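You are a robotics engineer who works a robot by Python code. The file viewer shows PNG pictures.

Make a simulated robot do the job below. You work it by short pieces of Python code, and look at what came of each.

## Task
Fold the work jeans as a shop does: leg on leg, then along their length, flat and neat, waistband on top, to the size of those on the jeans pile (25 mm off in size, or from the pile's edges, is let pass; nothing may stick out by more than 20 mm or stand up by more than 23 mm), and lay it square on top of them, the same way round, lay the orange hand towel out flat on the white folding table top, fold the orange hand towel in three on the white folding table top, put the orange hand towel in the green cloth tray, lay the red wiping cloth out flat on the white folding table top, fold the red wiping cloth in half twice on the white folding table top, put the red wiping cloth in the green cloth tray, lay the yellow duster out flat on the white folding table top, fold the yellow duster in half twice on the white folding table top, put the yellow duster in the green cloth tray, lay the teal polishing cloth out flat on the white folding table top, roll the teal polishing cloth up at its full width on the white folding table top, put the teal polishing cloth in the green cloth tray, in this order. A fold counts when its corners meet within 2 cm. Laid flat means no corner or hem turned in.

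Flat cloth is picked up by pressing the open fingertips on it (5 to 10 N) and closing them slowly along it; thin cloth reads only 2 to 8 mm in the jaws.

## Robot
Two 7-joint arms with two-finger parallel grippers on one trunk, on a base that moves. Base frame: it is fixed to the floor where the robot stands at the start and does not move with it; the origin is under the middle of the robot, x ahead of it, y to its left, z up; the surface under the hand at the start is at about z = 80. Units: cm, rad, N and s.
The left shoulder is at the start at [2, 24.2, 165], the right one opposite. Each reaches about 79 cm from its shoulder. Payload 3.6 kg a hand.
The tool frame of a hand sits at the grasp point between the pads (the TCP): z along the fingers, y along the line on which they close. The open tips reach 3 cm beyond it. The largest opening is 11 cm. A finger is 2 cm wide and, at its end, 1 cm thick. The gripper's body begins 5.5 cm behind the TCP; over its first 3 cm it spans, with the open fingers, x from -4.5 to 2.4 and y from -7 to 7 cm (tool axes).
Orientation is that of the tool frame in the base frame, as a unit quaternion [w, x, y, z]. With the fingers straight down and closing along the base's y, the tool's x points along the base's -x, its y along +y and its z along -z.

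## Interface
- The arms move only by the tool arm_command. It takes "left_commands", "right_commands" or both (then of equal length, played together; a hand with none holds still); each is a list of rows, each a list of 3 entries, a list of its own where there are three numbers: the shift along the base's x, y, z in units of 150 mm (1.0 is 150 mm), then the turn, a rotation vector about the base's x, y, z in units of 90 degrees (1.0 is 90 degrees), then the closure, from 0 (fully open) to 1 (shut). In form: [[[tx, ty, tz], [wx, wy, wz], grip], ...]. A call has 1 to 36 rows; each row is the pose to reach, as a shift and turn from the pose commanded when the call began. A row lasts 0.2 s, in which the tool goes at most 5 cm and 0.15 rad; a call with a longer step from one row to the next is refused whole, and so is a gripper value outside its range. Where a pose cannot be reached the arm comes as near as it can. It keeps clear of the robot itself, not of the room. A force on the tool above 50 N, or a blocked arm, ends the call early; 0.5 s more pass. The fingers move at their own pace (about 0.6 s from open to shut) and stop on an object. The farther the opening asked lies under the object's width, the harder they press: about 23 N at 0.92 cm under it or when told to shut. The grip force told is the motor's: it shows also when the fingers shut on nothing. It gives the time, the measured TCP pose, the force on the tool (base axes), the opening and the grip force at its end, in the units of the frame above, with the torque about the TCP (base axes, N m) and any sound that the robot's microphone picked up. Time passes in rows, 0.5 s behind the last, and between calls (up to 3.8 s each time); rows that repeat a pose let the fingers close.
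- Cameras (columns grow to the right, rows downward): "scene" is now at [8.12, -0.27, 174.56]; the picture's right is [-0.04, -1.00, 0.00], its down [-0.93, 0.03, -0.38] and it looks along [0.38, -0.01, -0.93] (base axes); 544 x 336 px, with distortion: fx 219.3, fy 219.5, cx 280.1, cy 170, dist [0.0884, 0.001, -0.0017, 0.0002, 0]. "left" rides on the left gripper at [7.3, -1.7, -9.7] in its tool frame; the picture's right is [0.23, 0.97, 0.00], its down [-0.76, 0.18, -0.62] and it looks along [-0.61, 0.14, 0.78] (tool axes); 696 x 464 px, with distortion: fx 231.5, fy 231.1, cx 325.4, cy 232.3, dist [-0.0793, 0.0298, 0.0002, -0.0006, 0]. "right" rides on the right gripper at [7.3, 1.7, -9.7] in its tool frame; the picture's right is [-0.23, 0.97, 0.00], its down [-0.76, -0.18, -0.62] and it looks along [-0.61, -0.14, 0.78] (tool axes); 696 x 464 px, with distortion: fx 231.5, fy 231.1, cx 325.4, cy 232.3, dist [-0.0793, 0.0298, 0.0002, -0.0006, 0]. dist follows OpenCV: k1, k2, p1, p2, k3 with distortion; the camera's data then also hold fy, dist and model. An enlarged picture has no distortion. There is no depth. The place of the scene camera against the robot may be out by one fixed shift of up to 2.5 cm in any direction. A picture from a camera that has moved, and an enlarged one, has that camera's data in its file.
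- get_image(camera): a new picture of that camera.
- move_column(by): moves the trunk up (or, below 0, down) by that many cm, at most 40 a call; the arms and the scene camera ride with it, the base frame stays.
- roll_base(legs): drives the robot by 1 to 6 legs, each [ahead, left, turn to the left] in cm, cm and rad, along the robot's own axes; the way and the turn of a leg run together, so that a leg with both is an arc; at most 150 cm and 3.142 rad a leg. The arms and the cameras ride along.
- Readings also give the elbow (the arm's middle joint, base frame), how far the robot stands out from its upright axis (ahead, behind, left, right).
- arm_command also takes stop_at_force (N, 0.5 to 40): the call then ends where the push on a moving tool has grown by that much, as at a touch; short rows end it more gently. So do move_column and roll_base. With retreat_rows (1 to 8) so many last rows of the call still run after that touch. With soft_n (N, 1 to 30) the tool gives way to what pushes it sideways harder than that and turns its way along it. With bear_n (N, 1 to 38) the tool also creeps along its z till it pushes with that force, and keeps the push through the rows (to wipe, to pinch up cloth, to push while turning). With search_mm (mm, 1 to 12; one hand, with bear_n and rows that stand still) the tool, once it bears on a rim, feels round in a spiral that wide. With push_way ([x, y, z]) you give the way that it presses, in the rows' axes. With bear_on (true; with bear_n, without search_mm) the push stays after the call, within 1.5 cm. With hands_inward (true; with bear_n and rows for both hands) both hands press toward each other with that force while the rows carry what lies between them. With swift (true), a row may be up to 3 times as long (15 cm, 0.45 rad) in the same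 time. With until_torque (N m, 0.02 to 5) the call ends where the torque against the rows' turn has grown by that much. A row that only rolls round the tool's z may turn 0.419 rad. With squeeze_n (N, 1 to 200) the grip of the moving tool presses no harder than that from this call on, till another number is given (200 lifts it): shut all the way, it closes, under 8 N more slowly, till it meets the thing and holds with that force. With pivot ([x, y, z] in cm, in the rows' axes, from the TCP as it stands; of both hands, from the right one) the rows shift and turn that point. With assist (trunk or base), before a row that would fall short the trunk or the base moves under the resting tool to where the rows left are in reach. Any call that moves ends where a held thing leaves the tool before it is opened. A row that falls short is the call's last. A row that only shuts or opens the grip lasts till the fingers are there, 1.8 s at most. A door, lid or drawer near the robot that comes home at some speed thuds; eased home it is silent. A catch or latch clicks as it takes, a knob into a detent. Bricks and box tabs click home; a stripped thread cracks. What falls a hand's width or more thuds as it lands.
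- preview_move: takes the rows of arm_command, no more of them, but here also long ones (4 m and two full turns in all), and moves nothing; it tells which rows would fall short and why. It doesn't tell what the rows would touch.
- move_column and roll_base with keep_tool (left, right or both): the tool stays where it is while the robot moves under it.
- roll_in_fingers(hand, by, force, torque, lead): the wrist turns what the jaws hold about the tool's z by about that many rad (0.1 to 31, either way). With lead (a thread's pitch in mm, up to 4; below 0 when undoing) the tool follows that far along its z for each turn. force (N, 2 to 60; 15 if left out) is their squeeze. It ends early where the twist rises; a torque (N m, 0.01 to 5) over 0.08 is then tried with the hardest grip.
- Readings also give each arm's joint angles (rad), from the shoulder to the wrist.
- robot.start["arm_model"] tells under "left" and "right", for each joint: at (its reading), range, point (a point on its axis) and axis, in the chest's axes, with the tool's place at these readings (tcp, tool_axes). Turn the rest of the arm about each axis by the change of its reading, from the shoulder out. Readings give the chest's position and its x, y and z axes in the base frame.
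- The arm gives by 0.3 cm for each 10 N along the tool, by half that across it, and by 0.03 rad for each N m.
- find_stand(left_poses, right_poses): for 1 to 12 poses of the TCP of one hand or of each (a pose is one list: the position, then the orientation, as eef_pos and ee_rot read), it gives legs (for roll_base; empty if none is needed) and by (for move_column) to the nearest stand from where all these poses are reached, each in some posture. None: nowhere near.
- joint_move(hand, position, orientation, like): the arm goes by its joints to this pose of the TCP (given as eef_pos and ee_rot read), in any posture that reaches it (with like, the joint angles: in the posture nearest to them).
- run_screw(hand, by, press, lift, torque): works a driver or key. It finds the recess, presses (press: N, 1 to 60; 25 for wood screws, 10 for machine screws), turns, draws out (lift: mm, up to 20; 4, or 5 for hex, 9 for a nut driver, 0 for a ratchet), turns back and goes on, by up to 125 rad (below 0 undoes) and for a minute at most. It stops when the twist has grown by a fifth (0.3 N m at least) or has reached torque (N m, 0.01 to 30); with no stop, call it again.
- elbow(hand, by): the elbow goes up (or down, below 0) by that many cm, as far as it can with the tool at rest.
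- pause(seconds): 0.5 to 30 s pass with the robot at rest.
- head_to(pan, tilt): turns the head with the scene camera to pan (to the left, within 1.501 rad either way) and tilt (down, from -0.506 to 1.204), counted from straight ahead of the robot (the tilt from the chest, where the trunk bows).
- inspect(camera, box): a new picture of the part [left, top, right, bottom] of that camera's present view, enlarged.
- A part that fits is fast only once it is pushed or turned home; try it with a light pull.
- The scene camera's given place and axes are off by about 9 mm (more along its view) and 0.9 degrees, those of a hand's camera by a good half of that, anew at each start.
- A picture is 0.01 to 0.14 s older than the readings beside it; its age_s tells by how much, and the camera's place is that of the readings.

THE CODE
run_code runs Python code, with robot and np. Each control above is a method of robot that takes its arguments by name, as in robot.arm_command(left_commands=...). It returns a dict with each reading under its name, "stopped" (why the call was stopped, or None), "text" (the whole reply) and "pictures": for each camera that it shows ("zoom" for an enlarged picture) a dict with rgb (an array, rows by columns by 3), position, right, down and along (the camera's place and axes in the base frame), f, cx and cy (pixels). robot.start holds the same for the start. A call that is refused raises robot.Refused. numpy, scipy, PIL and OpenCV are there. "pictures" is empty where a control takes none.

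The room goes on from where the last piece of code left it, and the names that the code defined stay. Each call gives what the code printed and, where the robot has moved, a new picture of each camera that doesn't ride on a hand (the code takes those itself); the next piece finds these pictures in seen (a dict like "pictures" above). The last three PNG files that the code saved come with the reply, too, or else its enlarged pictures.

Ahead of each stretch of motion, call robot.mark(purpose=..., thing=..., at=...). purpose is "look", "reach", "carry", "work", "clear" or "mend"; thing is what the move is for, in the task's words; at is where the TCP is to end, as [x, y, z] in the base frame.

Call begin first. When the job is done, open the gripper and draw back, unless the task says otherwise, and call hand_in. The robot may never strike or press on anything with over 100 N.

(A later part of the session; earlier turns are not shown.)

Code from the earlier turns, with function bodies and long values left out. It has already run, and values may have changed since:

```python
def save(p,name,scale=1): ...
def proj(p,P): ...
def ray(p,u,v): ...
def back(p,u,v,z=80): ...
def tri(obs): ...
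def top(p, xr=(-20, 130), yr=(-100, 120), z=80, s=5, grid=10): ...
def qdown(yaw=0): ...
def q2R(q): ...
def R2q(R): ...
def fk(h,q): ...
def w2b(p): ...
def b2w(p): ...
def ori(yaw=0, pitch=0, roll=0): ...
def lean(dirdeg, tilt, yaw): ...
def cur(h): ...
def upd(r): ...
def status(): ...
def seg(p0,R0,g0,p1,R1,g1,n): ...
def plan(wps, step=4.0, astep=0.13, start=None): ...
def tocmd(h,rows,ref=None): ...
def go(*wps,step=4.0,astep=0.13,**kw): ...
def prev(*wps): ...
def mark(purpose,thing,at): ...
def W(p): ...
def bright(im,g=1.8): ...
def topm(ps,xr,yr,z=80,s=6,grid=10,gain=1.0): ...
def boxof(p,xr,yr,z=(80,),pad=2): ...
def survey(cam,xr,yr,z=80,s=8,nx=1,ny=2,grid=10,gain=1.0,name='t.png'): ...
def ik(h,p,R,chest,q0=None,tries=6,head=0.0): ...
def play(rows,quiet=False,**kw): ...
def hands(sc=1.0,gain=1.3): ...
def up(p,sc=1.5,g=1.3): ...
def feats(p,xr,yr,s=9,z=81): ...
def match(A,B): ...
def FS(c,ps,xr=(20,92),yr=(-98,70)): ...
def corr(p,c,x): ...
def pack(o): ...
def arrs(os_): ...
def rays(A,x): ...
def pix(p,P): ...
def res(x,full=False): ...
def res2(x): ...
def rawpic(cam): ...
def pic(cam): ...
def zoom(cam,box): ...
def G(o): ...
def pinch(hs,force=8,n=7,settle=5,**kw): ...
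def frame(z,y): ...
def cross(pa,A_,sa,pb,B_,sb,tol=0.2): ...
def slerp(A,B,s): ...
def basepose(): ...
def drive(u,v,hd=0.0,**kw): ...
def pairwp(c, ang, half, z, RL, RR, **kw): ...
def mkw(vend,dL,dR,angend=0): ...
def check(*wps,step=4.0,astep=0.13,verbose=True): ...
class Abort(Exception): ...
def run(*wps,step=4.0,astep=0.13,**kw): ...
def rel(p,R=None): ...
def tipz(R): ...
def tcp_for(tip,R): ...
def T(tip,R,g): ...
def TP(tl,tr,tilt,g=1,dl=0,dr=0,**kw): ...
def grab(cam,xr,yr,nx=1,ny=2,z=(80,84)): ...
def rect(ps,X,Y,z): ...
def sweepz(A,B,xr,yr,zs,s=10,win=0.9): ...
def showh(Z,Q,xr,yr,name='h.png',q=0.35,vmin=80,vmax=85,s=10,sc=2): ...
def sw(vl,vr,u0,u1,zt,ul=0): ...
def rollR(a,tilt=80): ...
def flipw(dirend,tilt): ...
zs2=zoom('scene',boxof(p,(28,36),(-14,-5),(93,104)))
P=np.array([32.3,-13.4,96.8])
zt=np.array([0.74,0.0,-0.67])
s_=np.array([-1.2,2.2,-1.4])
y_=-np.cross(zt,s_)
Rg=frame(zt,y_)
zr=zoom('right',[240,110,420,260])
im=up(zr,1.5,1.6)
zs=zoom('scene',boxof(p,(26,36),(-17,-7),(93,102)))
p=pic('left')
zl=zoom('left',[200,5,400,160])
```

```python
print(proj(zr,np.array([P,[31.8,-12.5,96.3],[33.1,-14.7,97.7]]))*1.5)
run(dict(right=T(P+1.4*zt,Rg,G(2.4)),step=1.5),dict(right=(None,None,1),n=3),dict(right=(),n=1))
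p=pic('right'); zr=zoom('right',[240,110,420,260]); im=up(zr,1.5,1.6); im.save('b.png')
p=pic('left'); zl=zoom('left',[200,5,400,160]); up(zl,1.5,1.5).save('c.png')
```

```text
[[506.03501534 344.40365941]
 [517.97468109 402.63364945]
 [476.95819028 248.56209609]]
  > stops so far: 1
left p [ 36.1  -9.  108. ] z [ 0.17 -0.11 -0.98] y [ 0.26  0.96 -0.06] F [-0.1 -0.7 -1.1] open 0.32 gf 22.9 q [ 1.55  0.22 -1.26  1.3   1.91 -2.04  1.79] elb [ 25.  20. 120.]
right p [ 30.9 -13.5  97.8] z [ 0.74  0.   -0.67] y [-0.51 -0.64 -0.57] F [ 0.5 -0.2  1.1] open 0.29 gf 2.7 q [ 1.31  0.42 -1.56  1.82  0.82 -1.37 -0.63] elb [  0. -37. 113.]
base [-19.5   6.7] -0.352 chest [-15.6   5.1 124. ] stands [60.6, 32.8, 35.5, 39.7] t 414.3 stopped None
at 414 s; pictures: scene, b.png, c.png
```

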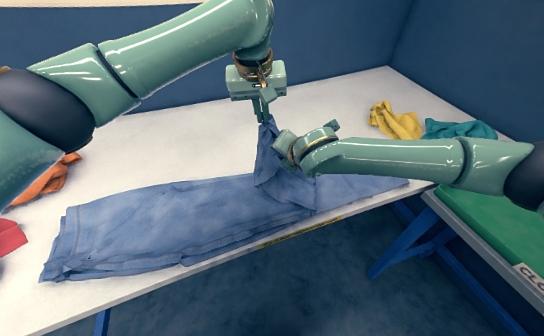

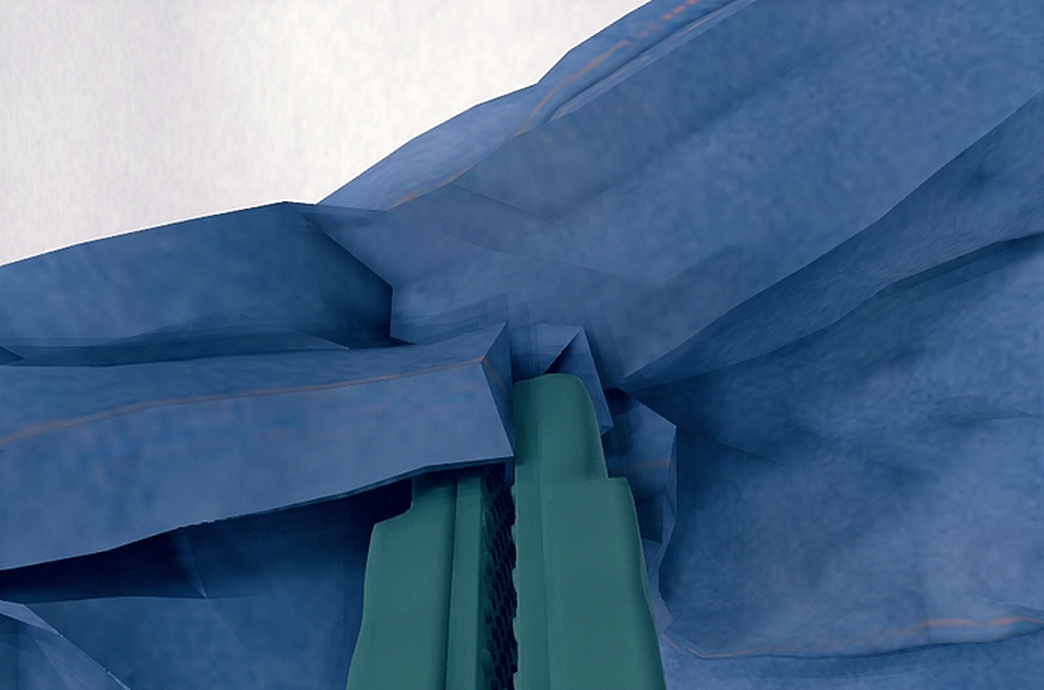

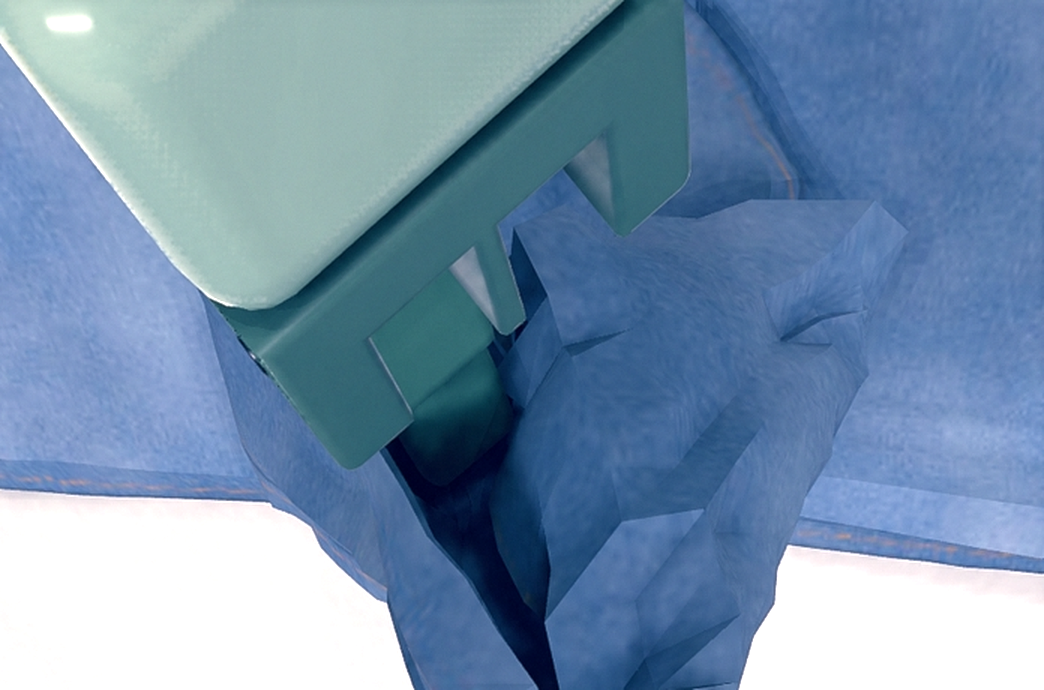

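```python
mark('work','work jeans (lift hem of top leg)',(24,-12,109))
Rg2=frame([0.70,0,-0.71],[-0.66,-0.35,-0.65])
Rl2=lean(-60,12,305)
run(dict(right=T((28.5,-13.3,99.5),slerp(Rg,Rg2,0.5),1),left=T((37,-9.5,105),slerp(cur('left')[1],Rl2,0.6),1),step=2.5),
    dict(right=T((26,-12,107),Rg2,1),left=T((37,-10,105),Rl2,1),step=2.5))
p=pic('right'); zr=zoom('right',[150,0,520,260]); im=up(zr,1.5,1.6); im.save('b.png')
p=pic('scene'); zs=zoom('scene',boxof(p,(20,40),(-25,0),(82,108))); up(zs,2,1.3).save('a.png')
p=pic('left'); zl=zoom('left',[130,5,480,260]); up(zl,1.5,1.5).save('c.png')
```

```text
> stops so far: 1
left p [ 36.6  -9.5 108. ] z [ 0.11 -0.18 -0.98] y [ 0.82  0.57 -0.02] F [-3.9 -0.   0.2] open 0.32 gf 23.2 q [ 1.48  0.21 -1.14  1.25  1.88 -2.04  1.02] elb [ 25.  20. 119.]
right p [ 23.9 -11.7 109.1] z [ 0.71 -0.   -0.71] y [-0.66 -0.36 -0.66] F [ 3.9  1.1 -1.4] open 0.3 gf 3.8 q [ 1.46  0.46 -1.39  2.16  1.29 -1.85 -0.08] elb [  1. -39. 118.]
base [-19.5   6.7] -0.352 chest [-15.7   5.1 123.9] stands [62.1, 32.8, 35.6, 41.5] t 416.3 stopped None
at 417 s; pictures: scene, b.png, a.png, c.png
```

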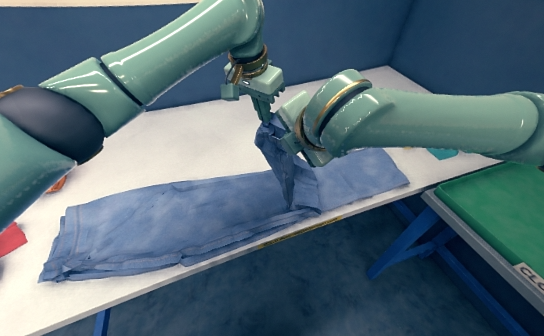

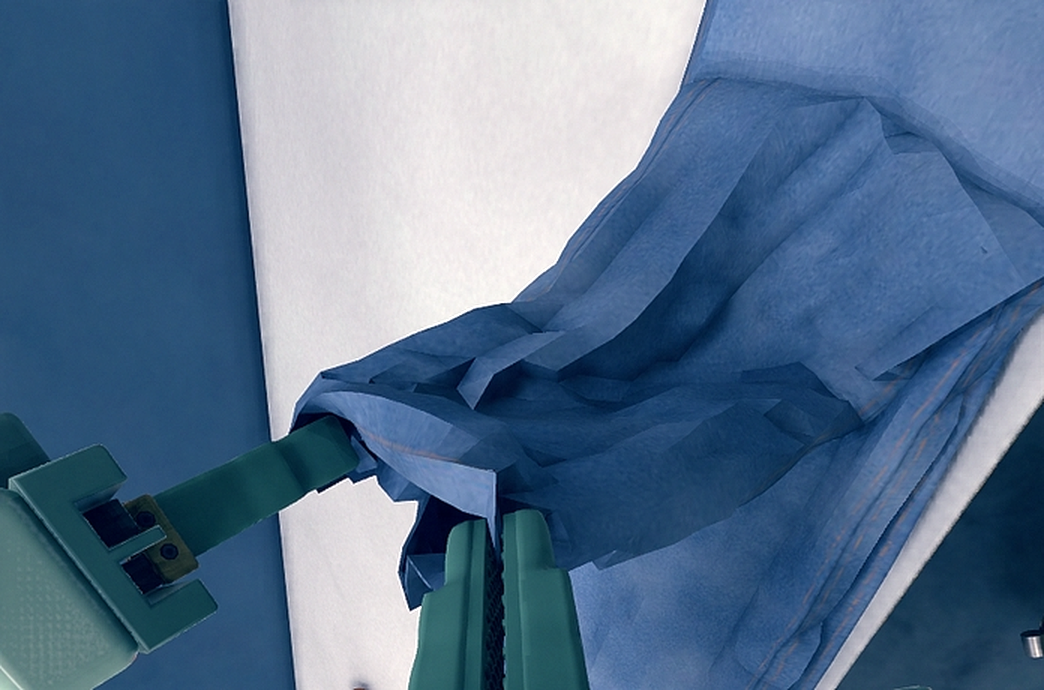

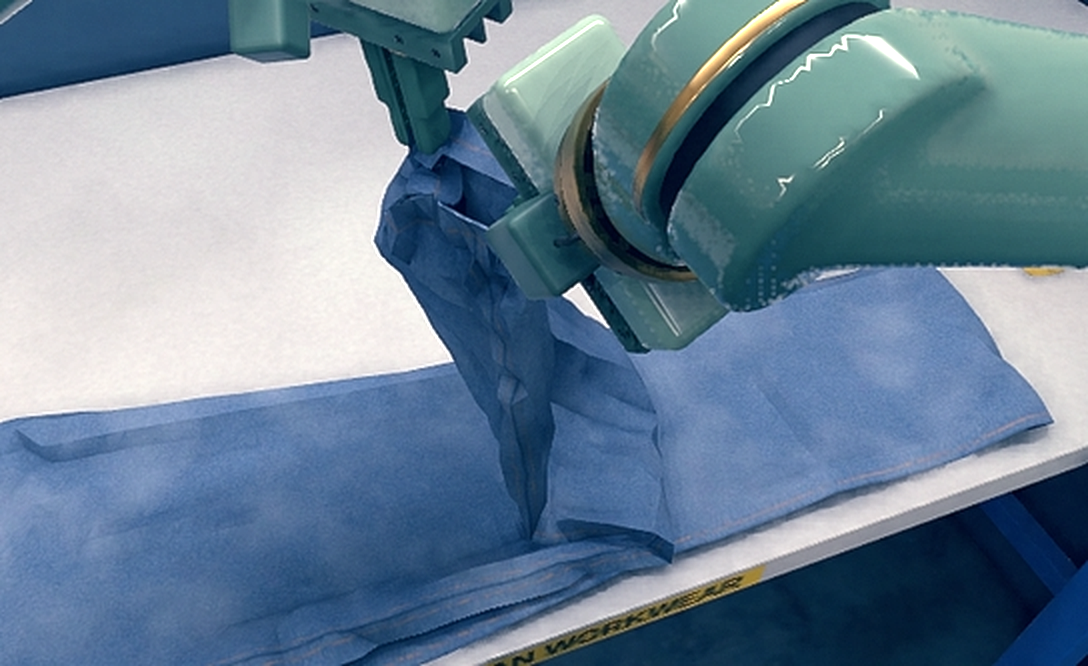

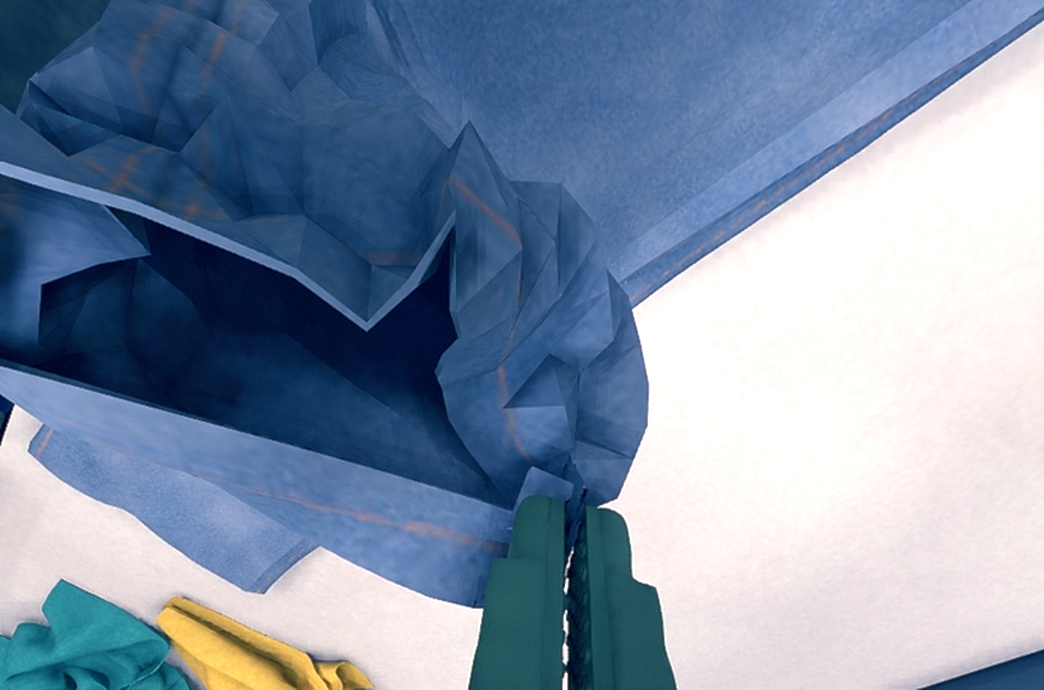

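```python
mark('work','work jeans (set knee fold of top leg)',(24,-27,110))
Rg3=lean(0,45,175); Rl3=lean(-60,8,328)
run(dict(right=T((26.2,-11,107.5),Rg3,1),left=T((37,-10,105),Rl3,1),step=2.5,astep=0.14),quiet=True)
drive(-19.5,-10,-20)
p=pic('right'); zr=zoom('right',[150,0,520,260]); im=up(zr,1.5,1.6); im.save('b.png')
p=pic('scene'); zs=zoom('scene',boxof(p,(20,40),(-40,-10),(82,108))); up(zs,2,1.3).save('a.png')
p=pic('left'); zl=zoom('left',[130,5,480,260]); up(zl,1.5,1.5).save('c.png')
```

```text
> stops so far: 1
left p [ 37.  -25.9 107.9] z [ 0.07 -0.12 -0.99] y [ 0.53  0.85 -0.07] F [-1.4  0.4  0.6] open 0.32 gf 23.1 q [ 1.53  0.16 -1.19  1.14  1.96 -2.09  1.41] elb [ 24.   2. 120.]
right p [ 24.3 -27.4 109.5] z [ 0.71 -0.   -0.71] y [-0.06 -1.   -0.06] F [ 1.4  0.3 -0.8] open 0.24 gf 2.2 q [ 1.6   0.45 -1.52  2.15  1.3  -1.76 -1.14] elb [  2. -55. 122.]
base [-19.2 -10.3] -0.349 chest [-15.5 -11.3 123.9] stands [62.3, 31.1, 34.2, 40.7] t 421.0 stopped None
at 422 s; pictures: scene, b.png, a.png, c.png
```

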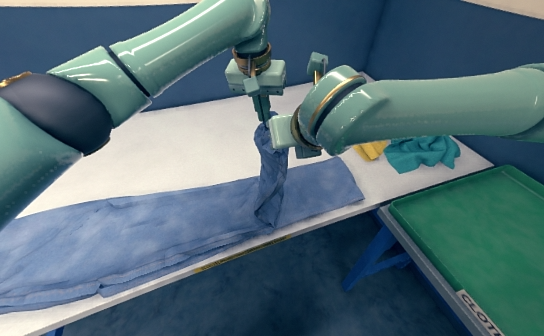

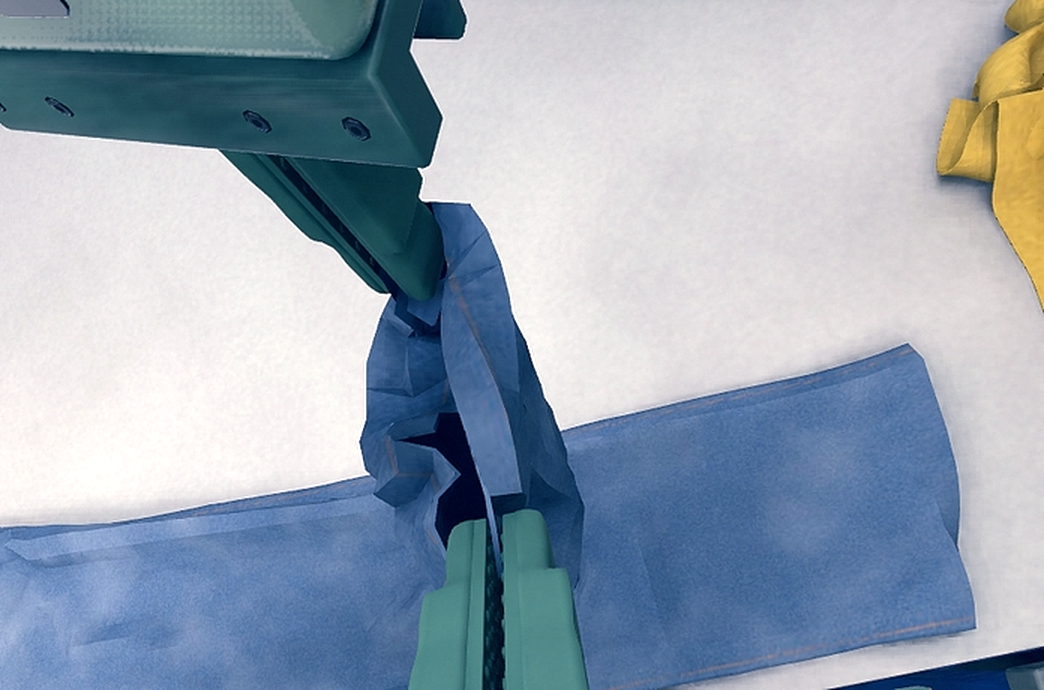

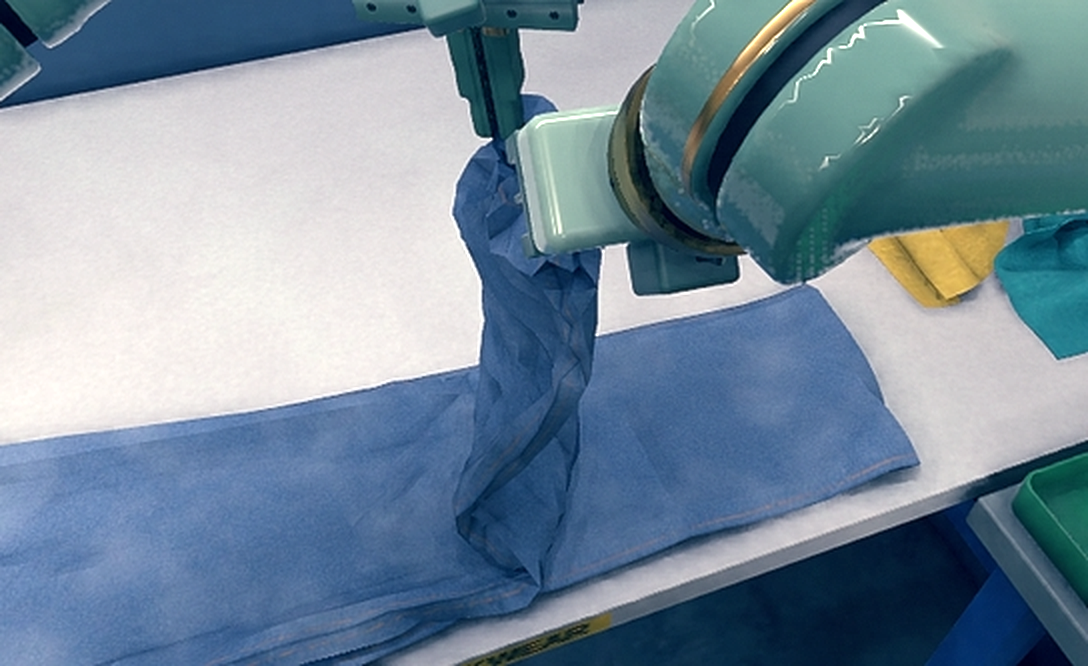

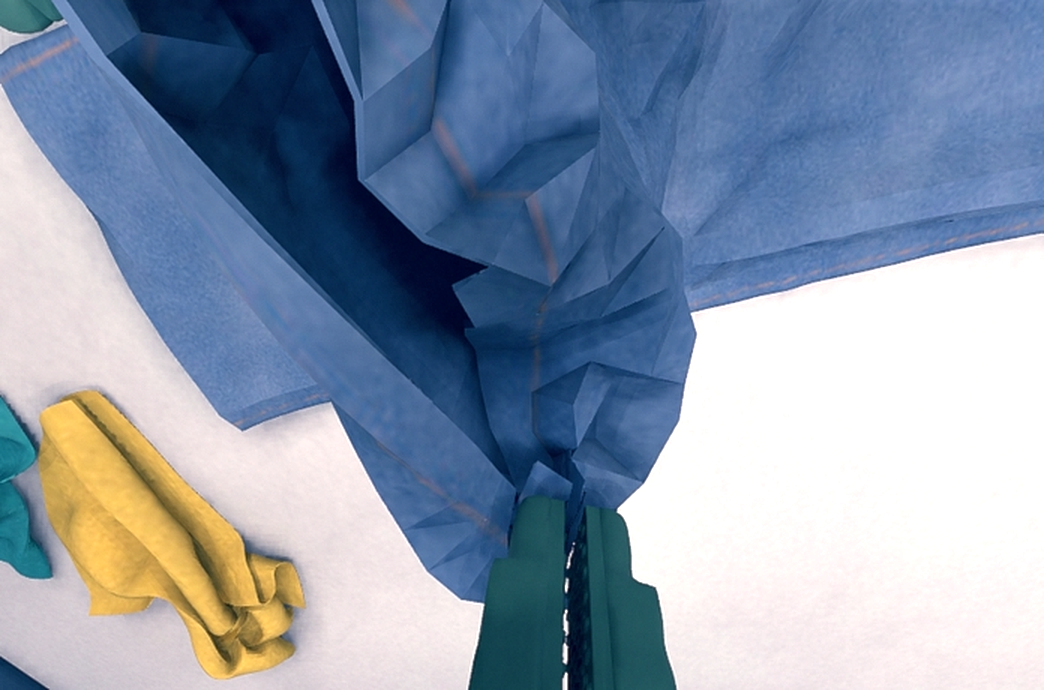

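```python
mark('reach','work jeans (outseam corner of top hem)',(19,-27,98))
pr,Rr=cur('right')
run(dict(right=(None,None,G(2.0)),left=(),n=2),
    dict(right=(pr+[-3.5,0,2.5],Rr,G(4)),left=(),step=3),
    dict(right=T((20.5,-27,98),lean(0,60,180),G(5)),left=T((37,-26.5,106),lean(-60,8,345),1),step=3))
p=pic('right'); zr=zoom('right',[180,0,500,240]); im=up(zr,1.5,1.6); im.save('b.png')
p=pic('scene'); zs=zoom('scene',boxof(p,(22,38),(-34,-18),(85,106))); up(zs,2,1.3).save('a.png')
p=pic('left'); zl=zoom('left',[160,5,480,240]); up(zl,1.5,1.5).save('c.png')
```

```text
> stops so far: 1
left p [ 37.  -26.1 109. ] z [ 0.07 -0.12 -0.99] y [ 0.26  0.96 -0.1 ] F [ 0.1  0.2 -0.8] open 0.32 gf 23.2 q [ 1.57  0.16 -1.24  1.14  2.01 -2.07  1.71] elb [ 24.   2. 122.]
right p [ 17.8 -27.   99.4] z [ 0.87  0.   -0.5 ] y [ 0. -1. -0.] F [-0.2 -1.4  0.4] open 4.97 gf 0.0 q [ 1.32  0.5  -1.86  2.35  0.56 -1.85 -0.91] elb [ -1. -56. 113.]
base [-19.2 -10.3] -0.349 chest [-15.6 -11.4 123.9] stands [62.1, 31.1, 34.0, 43.2] t 424.7 stopped None
at 425 s; pictures: scene, b.png, a.png, c.png
```

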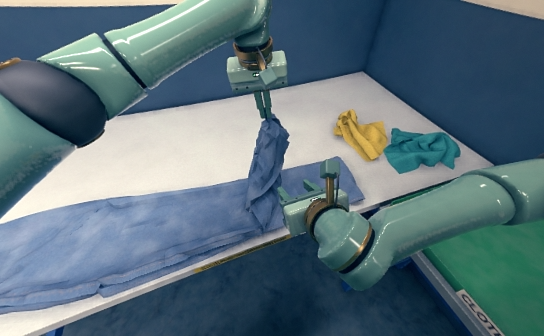

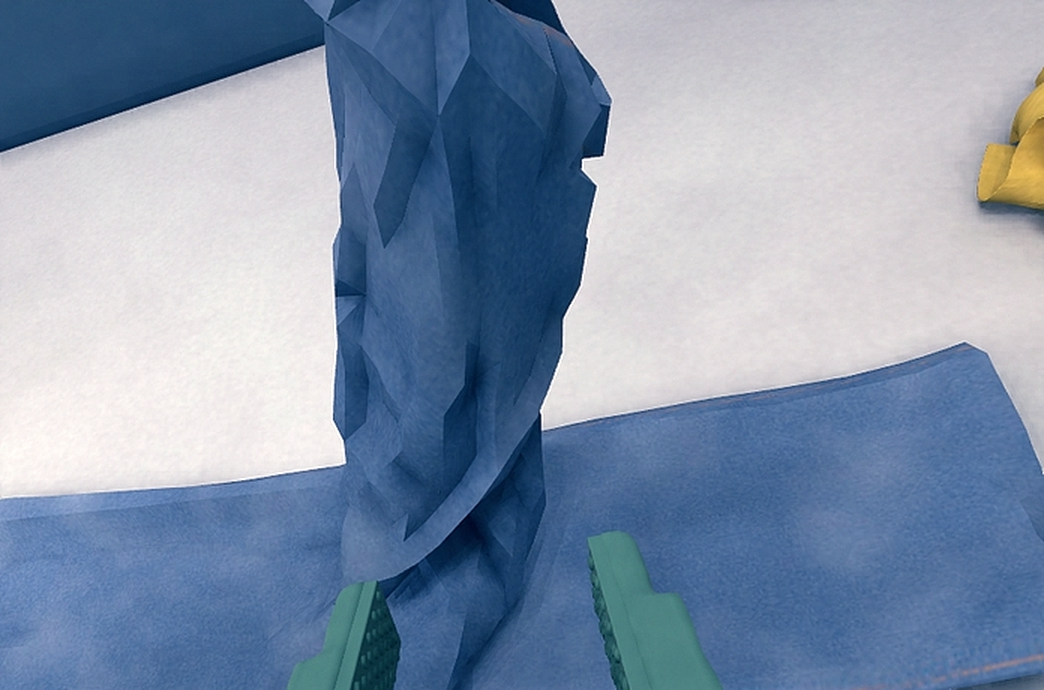

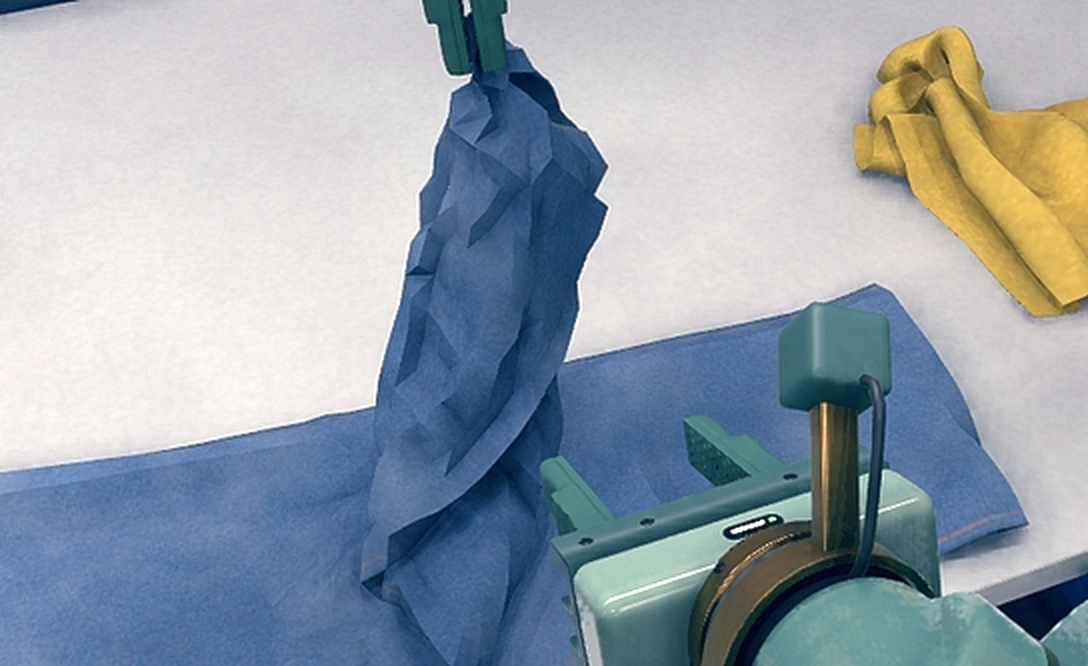

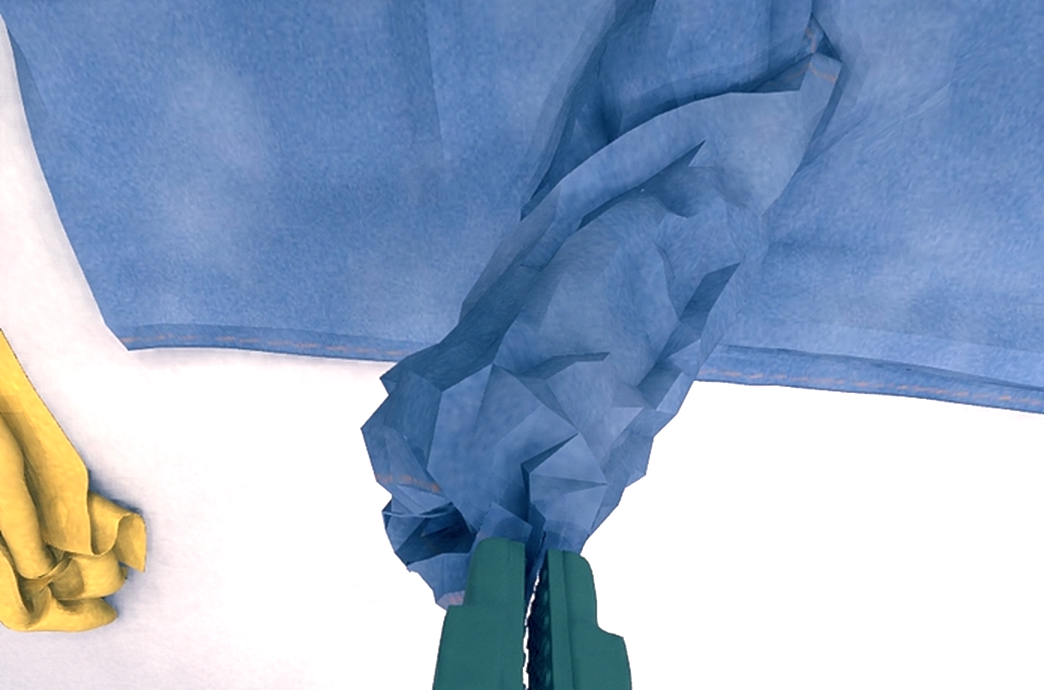

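```python
S={'a':(607,167),'b':(605,207),'c':(586,131),'n':(590,192),'bot':(362,580),'d':(552,122)}
cross(zs,S,2,zr,{'a':(611,100),'b':(605,155),'c':(597,187),'d':(572,40),'n':(582,165),'e':(552,152)},1.5,tol=0.2)
cross(zs,S,2,zl,{'a':(362,430),'b':(382,378),'c':(385,520),'d':(378,485),'bot':(840,62),'e':(440,605)},1.5,tol=0.2)
p=pic('scene'); zs2=zoom('scene',boxof(p,(30,40),(-34,-23),(94,107))); up(zs2,2,1.6).save('a.png')
p=pic('left'); zl2=zoom('left',[250,100,380,220]); up(zl2,1.5,1.7).save('c.png')
```

```text
a []
b [('c', [37.7, -32.7, 95.2], 0.11), ('n', [35.6, -31.8, 97.4], 0.19), ('e', [33.4, -30.8, 99.4], 0.06)]
c [('a', [45.4, -34.7, 93.7], 0.05), ('d', [39.3, -32.2, 99.0], 0.14)]
n [('c', [41.5, -33.4, 92.9], 0.02), ('n', [38.8, -32.3, 95.4], 0.12), ('e', [36.1, -31.1, 97.9], 0.03)]
bot []
d []
a [('a', [36.4, -32.3, 99.0], 0.19), ('b', [34.3, -31.0, 100.9], 0.15), ('c', [43.1, -35.0, 92.8], 0.04), ('d', [39.9, -33.6, 95.8], 0.03)]
b []
c [('b', [33.2, -29.6, 104.1], 0.01), ('c', [39.8, -32.4, 98.5], 0.12), ('d', [37.4, -31.5, 100.5], 0.17)]
n []
bot []
d []
at 425 s; pictures: a.png, c.png
```

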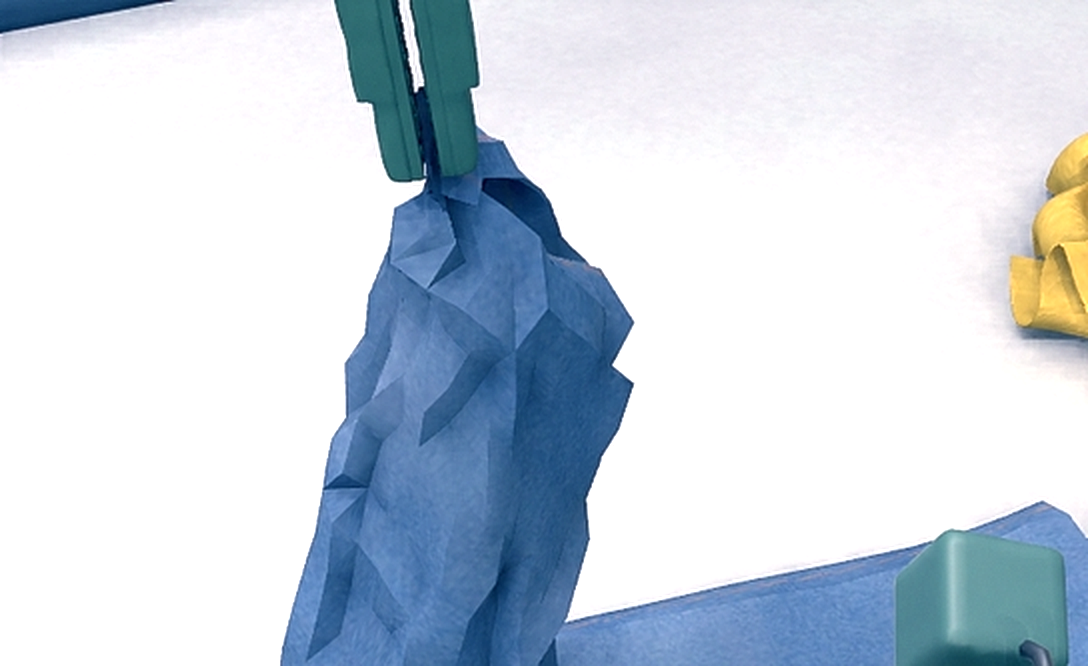

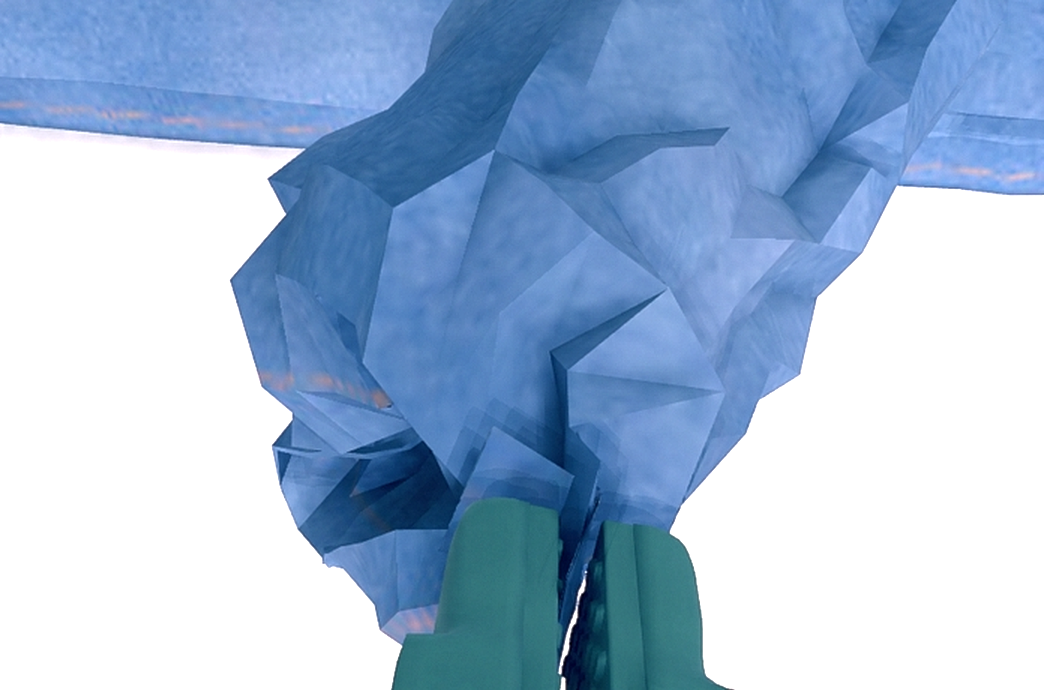

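```python
mark('mend','work jeans (untwist top leg)',(37,-25,109))
run(dict(left=T((37.5,-25.5,106.3),lean(-60,8,285),1),astep=0.14),dict(left=T((38,-25,106.5),lean(-60,8,228),1),astep=0.14))
p=pic('right'); zr=zoom('right',[180,0,500,240]); im=up(zr,1.5,1.6); im.save('b.png')
p=pic('scene'); zs=zoom('scene',boxof(p,(22,38),(-34,-18),(85,106))); up(zs,2,1.3).save('a.png')
p=pic('left'); zl=zoom('left',[160,5,480,240]); up(zl,1.5,1.5).save('c.png')
```

```text
> stops so far: 1
left p [ 37.7 -24.7 109.5] z [ 0.06 -0.12 -0.99] y [ 0.74 -0.66  0.13] F [-0.4 -0.3 -0.6] open 0.32 gf 22.7 q [ 1.44  0.13 -0.95  1.15  1.93 -2.34 -0.26] elb [ 24.   2. 118.]
right p [ 17.8 -27.   99.5] z [ 0.87 -0.   -0.5 ] y [-0. -1. -0.] F [ 0.7 -0.8  0.4] open 4.97 gf 0.1 q [ 1.32  0.5  -1.85  2.35  0.56 -1.85 -0.91] elb [ -1. -56. 113.]
base [-19.2 -10.3] -0.349 chest [-15.6 -11.3 123.9] stands [63.9, 31.1, 33.6, 43.2] t 428.8 stopped None
at 430 s; pictures: scene, b.png, a.png, c.png
```

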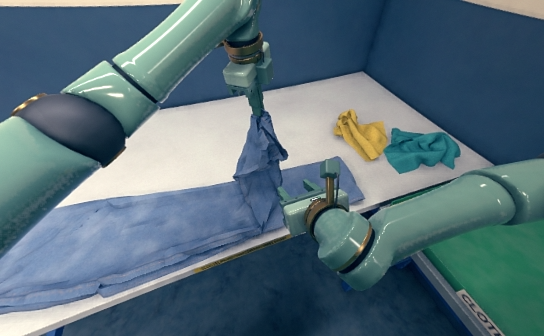

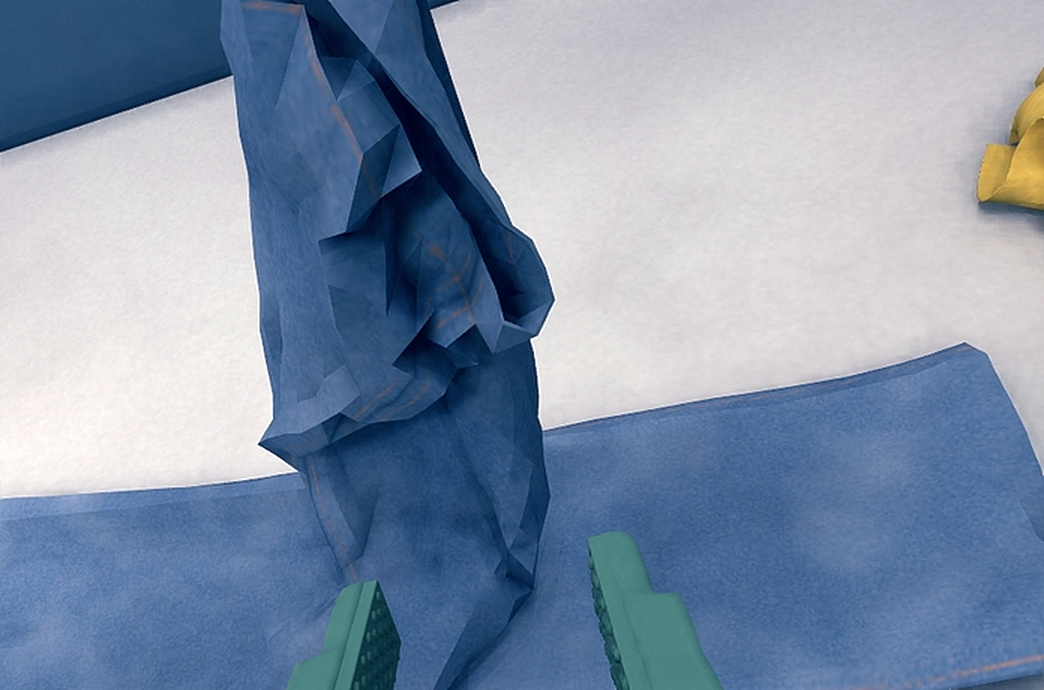

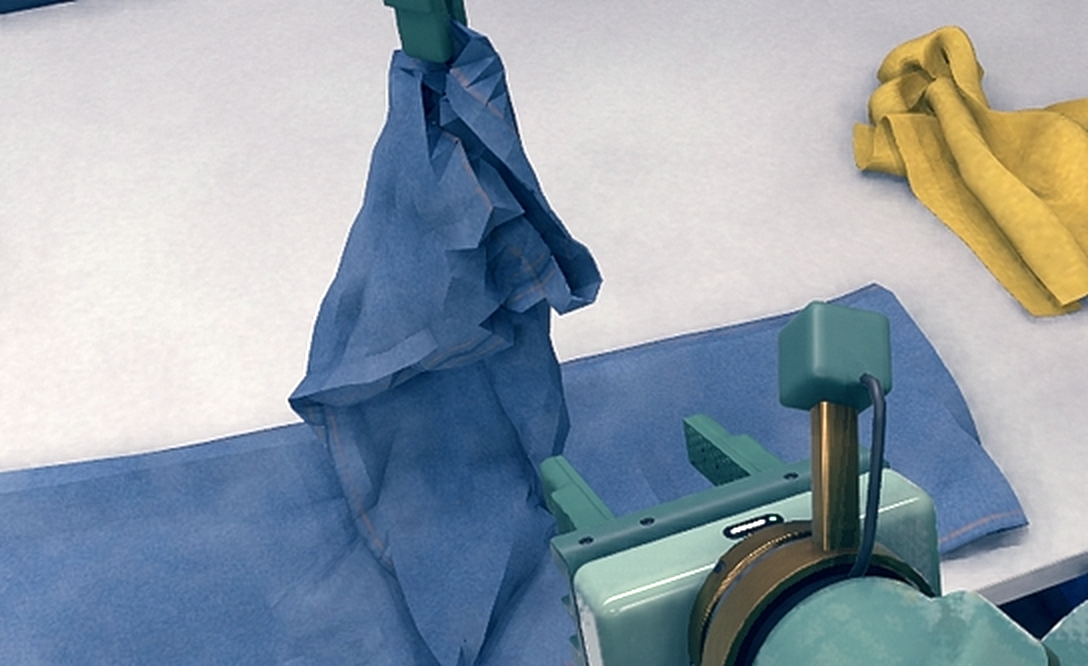

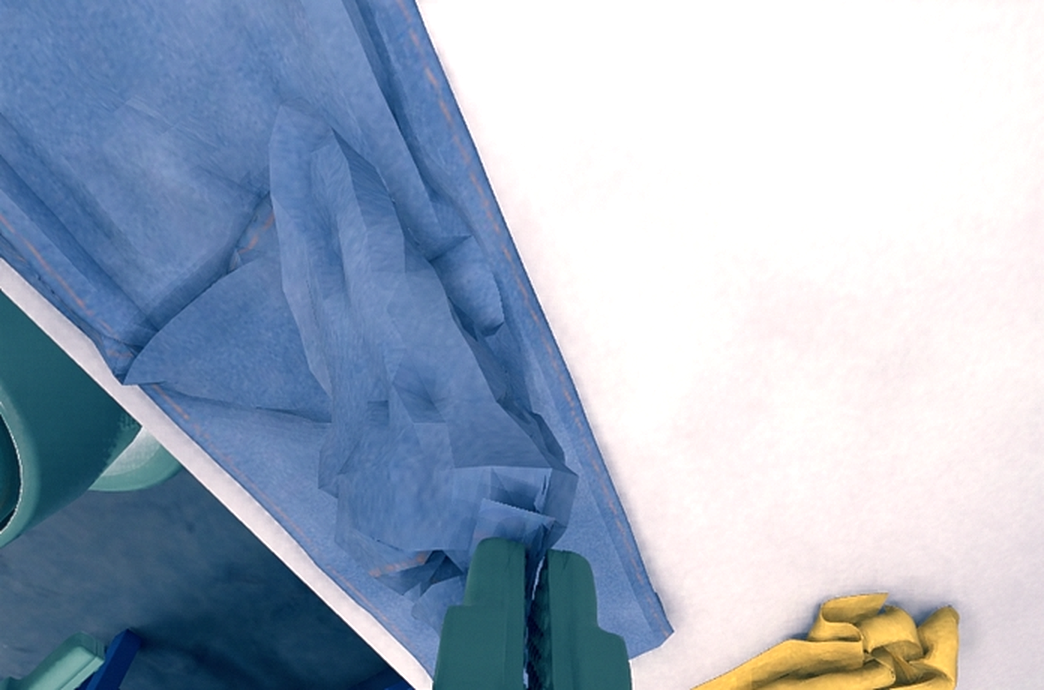

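```python
S={'a':(560,314),'b':(602,282),'c':(592,302),'d':(586,248),'e':(557,292),'f':(523,213),'g':(476,247),'h':(445,249),'i':(521,313),'j':(482,323),'bulge':(290,402),'k':(513,345),'m':(555,265)}
cross(zs,S,2,zr,{'a':(494,353),'b':(554,300),'c':(535,337),'d':(530,240),'e':(503,321),'f':(421,170),'g':(346,232),'h':(319,241),'i':(446,348),'j':(393,365),'bulge':(259,443),'k':(445,395),'m':(490,280)},1.5,tol=0.13)
p=pic('scene'); zs2=zoom('scene',boxof(p,(31,38),(-33,-24),(90,100))); up(zs2,2,1.8).save('a.png')
p=pic('right'); zr2=zoom('right',[270,40,380,140]); up(zr2,1.5,2.0).save('b.png')
```

```text
a [('a', [31.9, -28.0, 94.5], 0.12)]
b [('b', [32.5, -30.4, 95.4], 0.03), ('m', [28.2, -28.5, 100.0], 0.09)]
c [('e', [29.4, -28.6, 97.7], 0.04)]
d [('d', [33.3, -29.8, 97.1], 0.0), ('f', [27.5, -27.4, 103.2], 0.08)]
e [('e', [33.7, -28.5, 94.2], 0.08)]
f [('f', [33.8, -26.9, 99.8], 0.01)]
g [('g', [32.8, -24.3, 99.3], 0.07), ('m', [45.7, -28.0, 86.8], 0.05)]
h [('h', [33.8, -23.2, 98.7], 0.08)]
i [('a', [36.9, -27.8, 89.9], 0.01), ('i', [32.5, -26.3, 94.6], 0.09)]
j []
bulge [('bulge', [36.6, -15.1, 88.2], 0.03)]
k [('k', [32.3, -25.8, 92.8], 0.12)]
m [('b', [40.7, -31.0, 88.7], 0.06)]
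at 430 s; pictures: a.png, b.png
```

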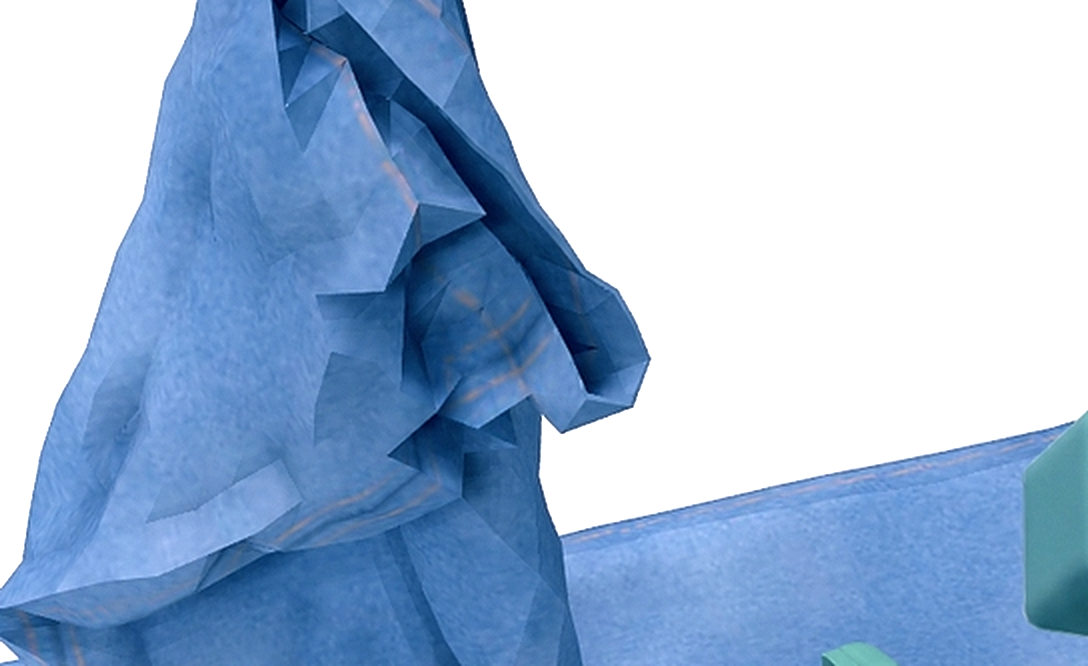

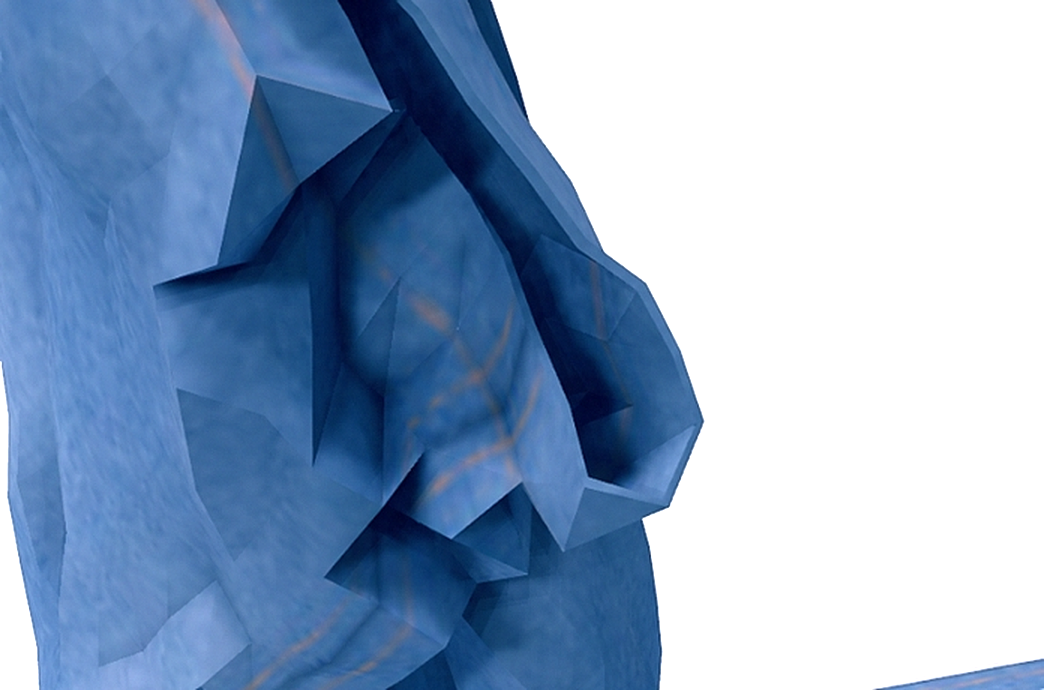

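```python
A={'a':(563,432),'b':(650,358),'c':(633,406),'d':(617,290),'e':(586,393),'X1':(495,338),'X2':(520,370),'i':(478,428),'n':(533,398),'f':(485,213),'ed':(524,267),'d2':(585,270)}
B={'a':(563,550),'b':(703,421),'c':(668,506),'d':(647,285),'e':(588,478),'X1':(480,373),'X2':(512,440),'i':(452,538),'n':(522,482),'f':(392,110),'ed':(470,190),'d2':(604,252)}
for k in A:
    X_,e=tri([(zs2,A[k][0]/2,A[k][1]/2),(zr2,B[k][0]/1.5,B[k][1]/1.5)]); print(k,X_.round(1),round(e[0],2))
```

```text
a [ 32.  -28.1  94.3] 0.12
b [ 32.9 -30.5  95.2] 0.05
c [ 32.1 -29.8  94.6] 0.09
d [ 33.5 -29.9  96.9] 0.0
e [ 32.1 -28.7  95.4] 0.08
X1 [ 34.1 -27.3  95.8] 0.03
X2 [ 33.5 -27.6  95.2] 0.05
i [ 32.8 -26.4  94.3] 0.1
n [ 32.7 -27.7  95. ] 0.04
f [ 33.9 -27.   99.8] 0.01
ed [ 33.1 -27.7  98.9] 0.18
d2 [ 34.2 -29.4  97.1] 0.0
at 430 s; pictures: none, as the robot has not moved
```

```python
P=np.array([32.65,-29.3,96.0]); zt=np.array([0.76,0.42,-0.5]); zt/=np.linalg.norm(zt); Rg=frame(zt,[0.48,-0.87,0])
mark('reach','work jeans (outseam corner of top hem)',tuple(tcp_for(P+2*zt,Rg)))
run(dict(right=T(P-4.0*zt,Rg,G(3.6)),step=3),dict(right=T(P+2.0*zt,Rg,G(3.6)),step=1.6),dict(right=(None,None,1),n=3),dict(right=(),n=1))
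p=pic('right'); zr=zoom('right',[220,60,440,260]); im=up(zr,1.5,1.6); im.save('b.png')
```

```text
> stops so far: 1
left p [ 37.7 -24.7 109.5] z [ 0.07 -0.12 -0.99] y [ 0.74 -0.66  0.13] F [-0.6 -0.1 -0.9] open 0.32 gf 22.9 q [ 1.44  0.13 -0.95  1.15  1.93 -2.34 -0.25] elb [ 24.   2. 118.]
right p [ 32.  -29.7  96.4] z [ 0.75  0.42 -0.5 ] y [ 0.49 -0.87 -0.  ] F [ 0.  -0.4  0.4] open 0.21 gf 22.9 q [ 1.59  0.5  -2.03  1.72  0.16 -0.43 -1.48] elb [  0. -57. 120.]
base [-19.2 -10.3] -0.349 chest [-15.6 -11.4 123.9] stands [63.9, 31.1, 33.6, 44.2] t 433.0 stopped None
at 433 s; pictures: scene, b.png
```

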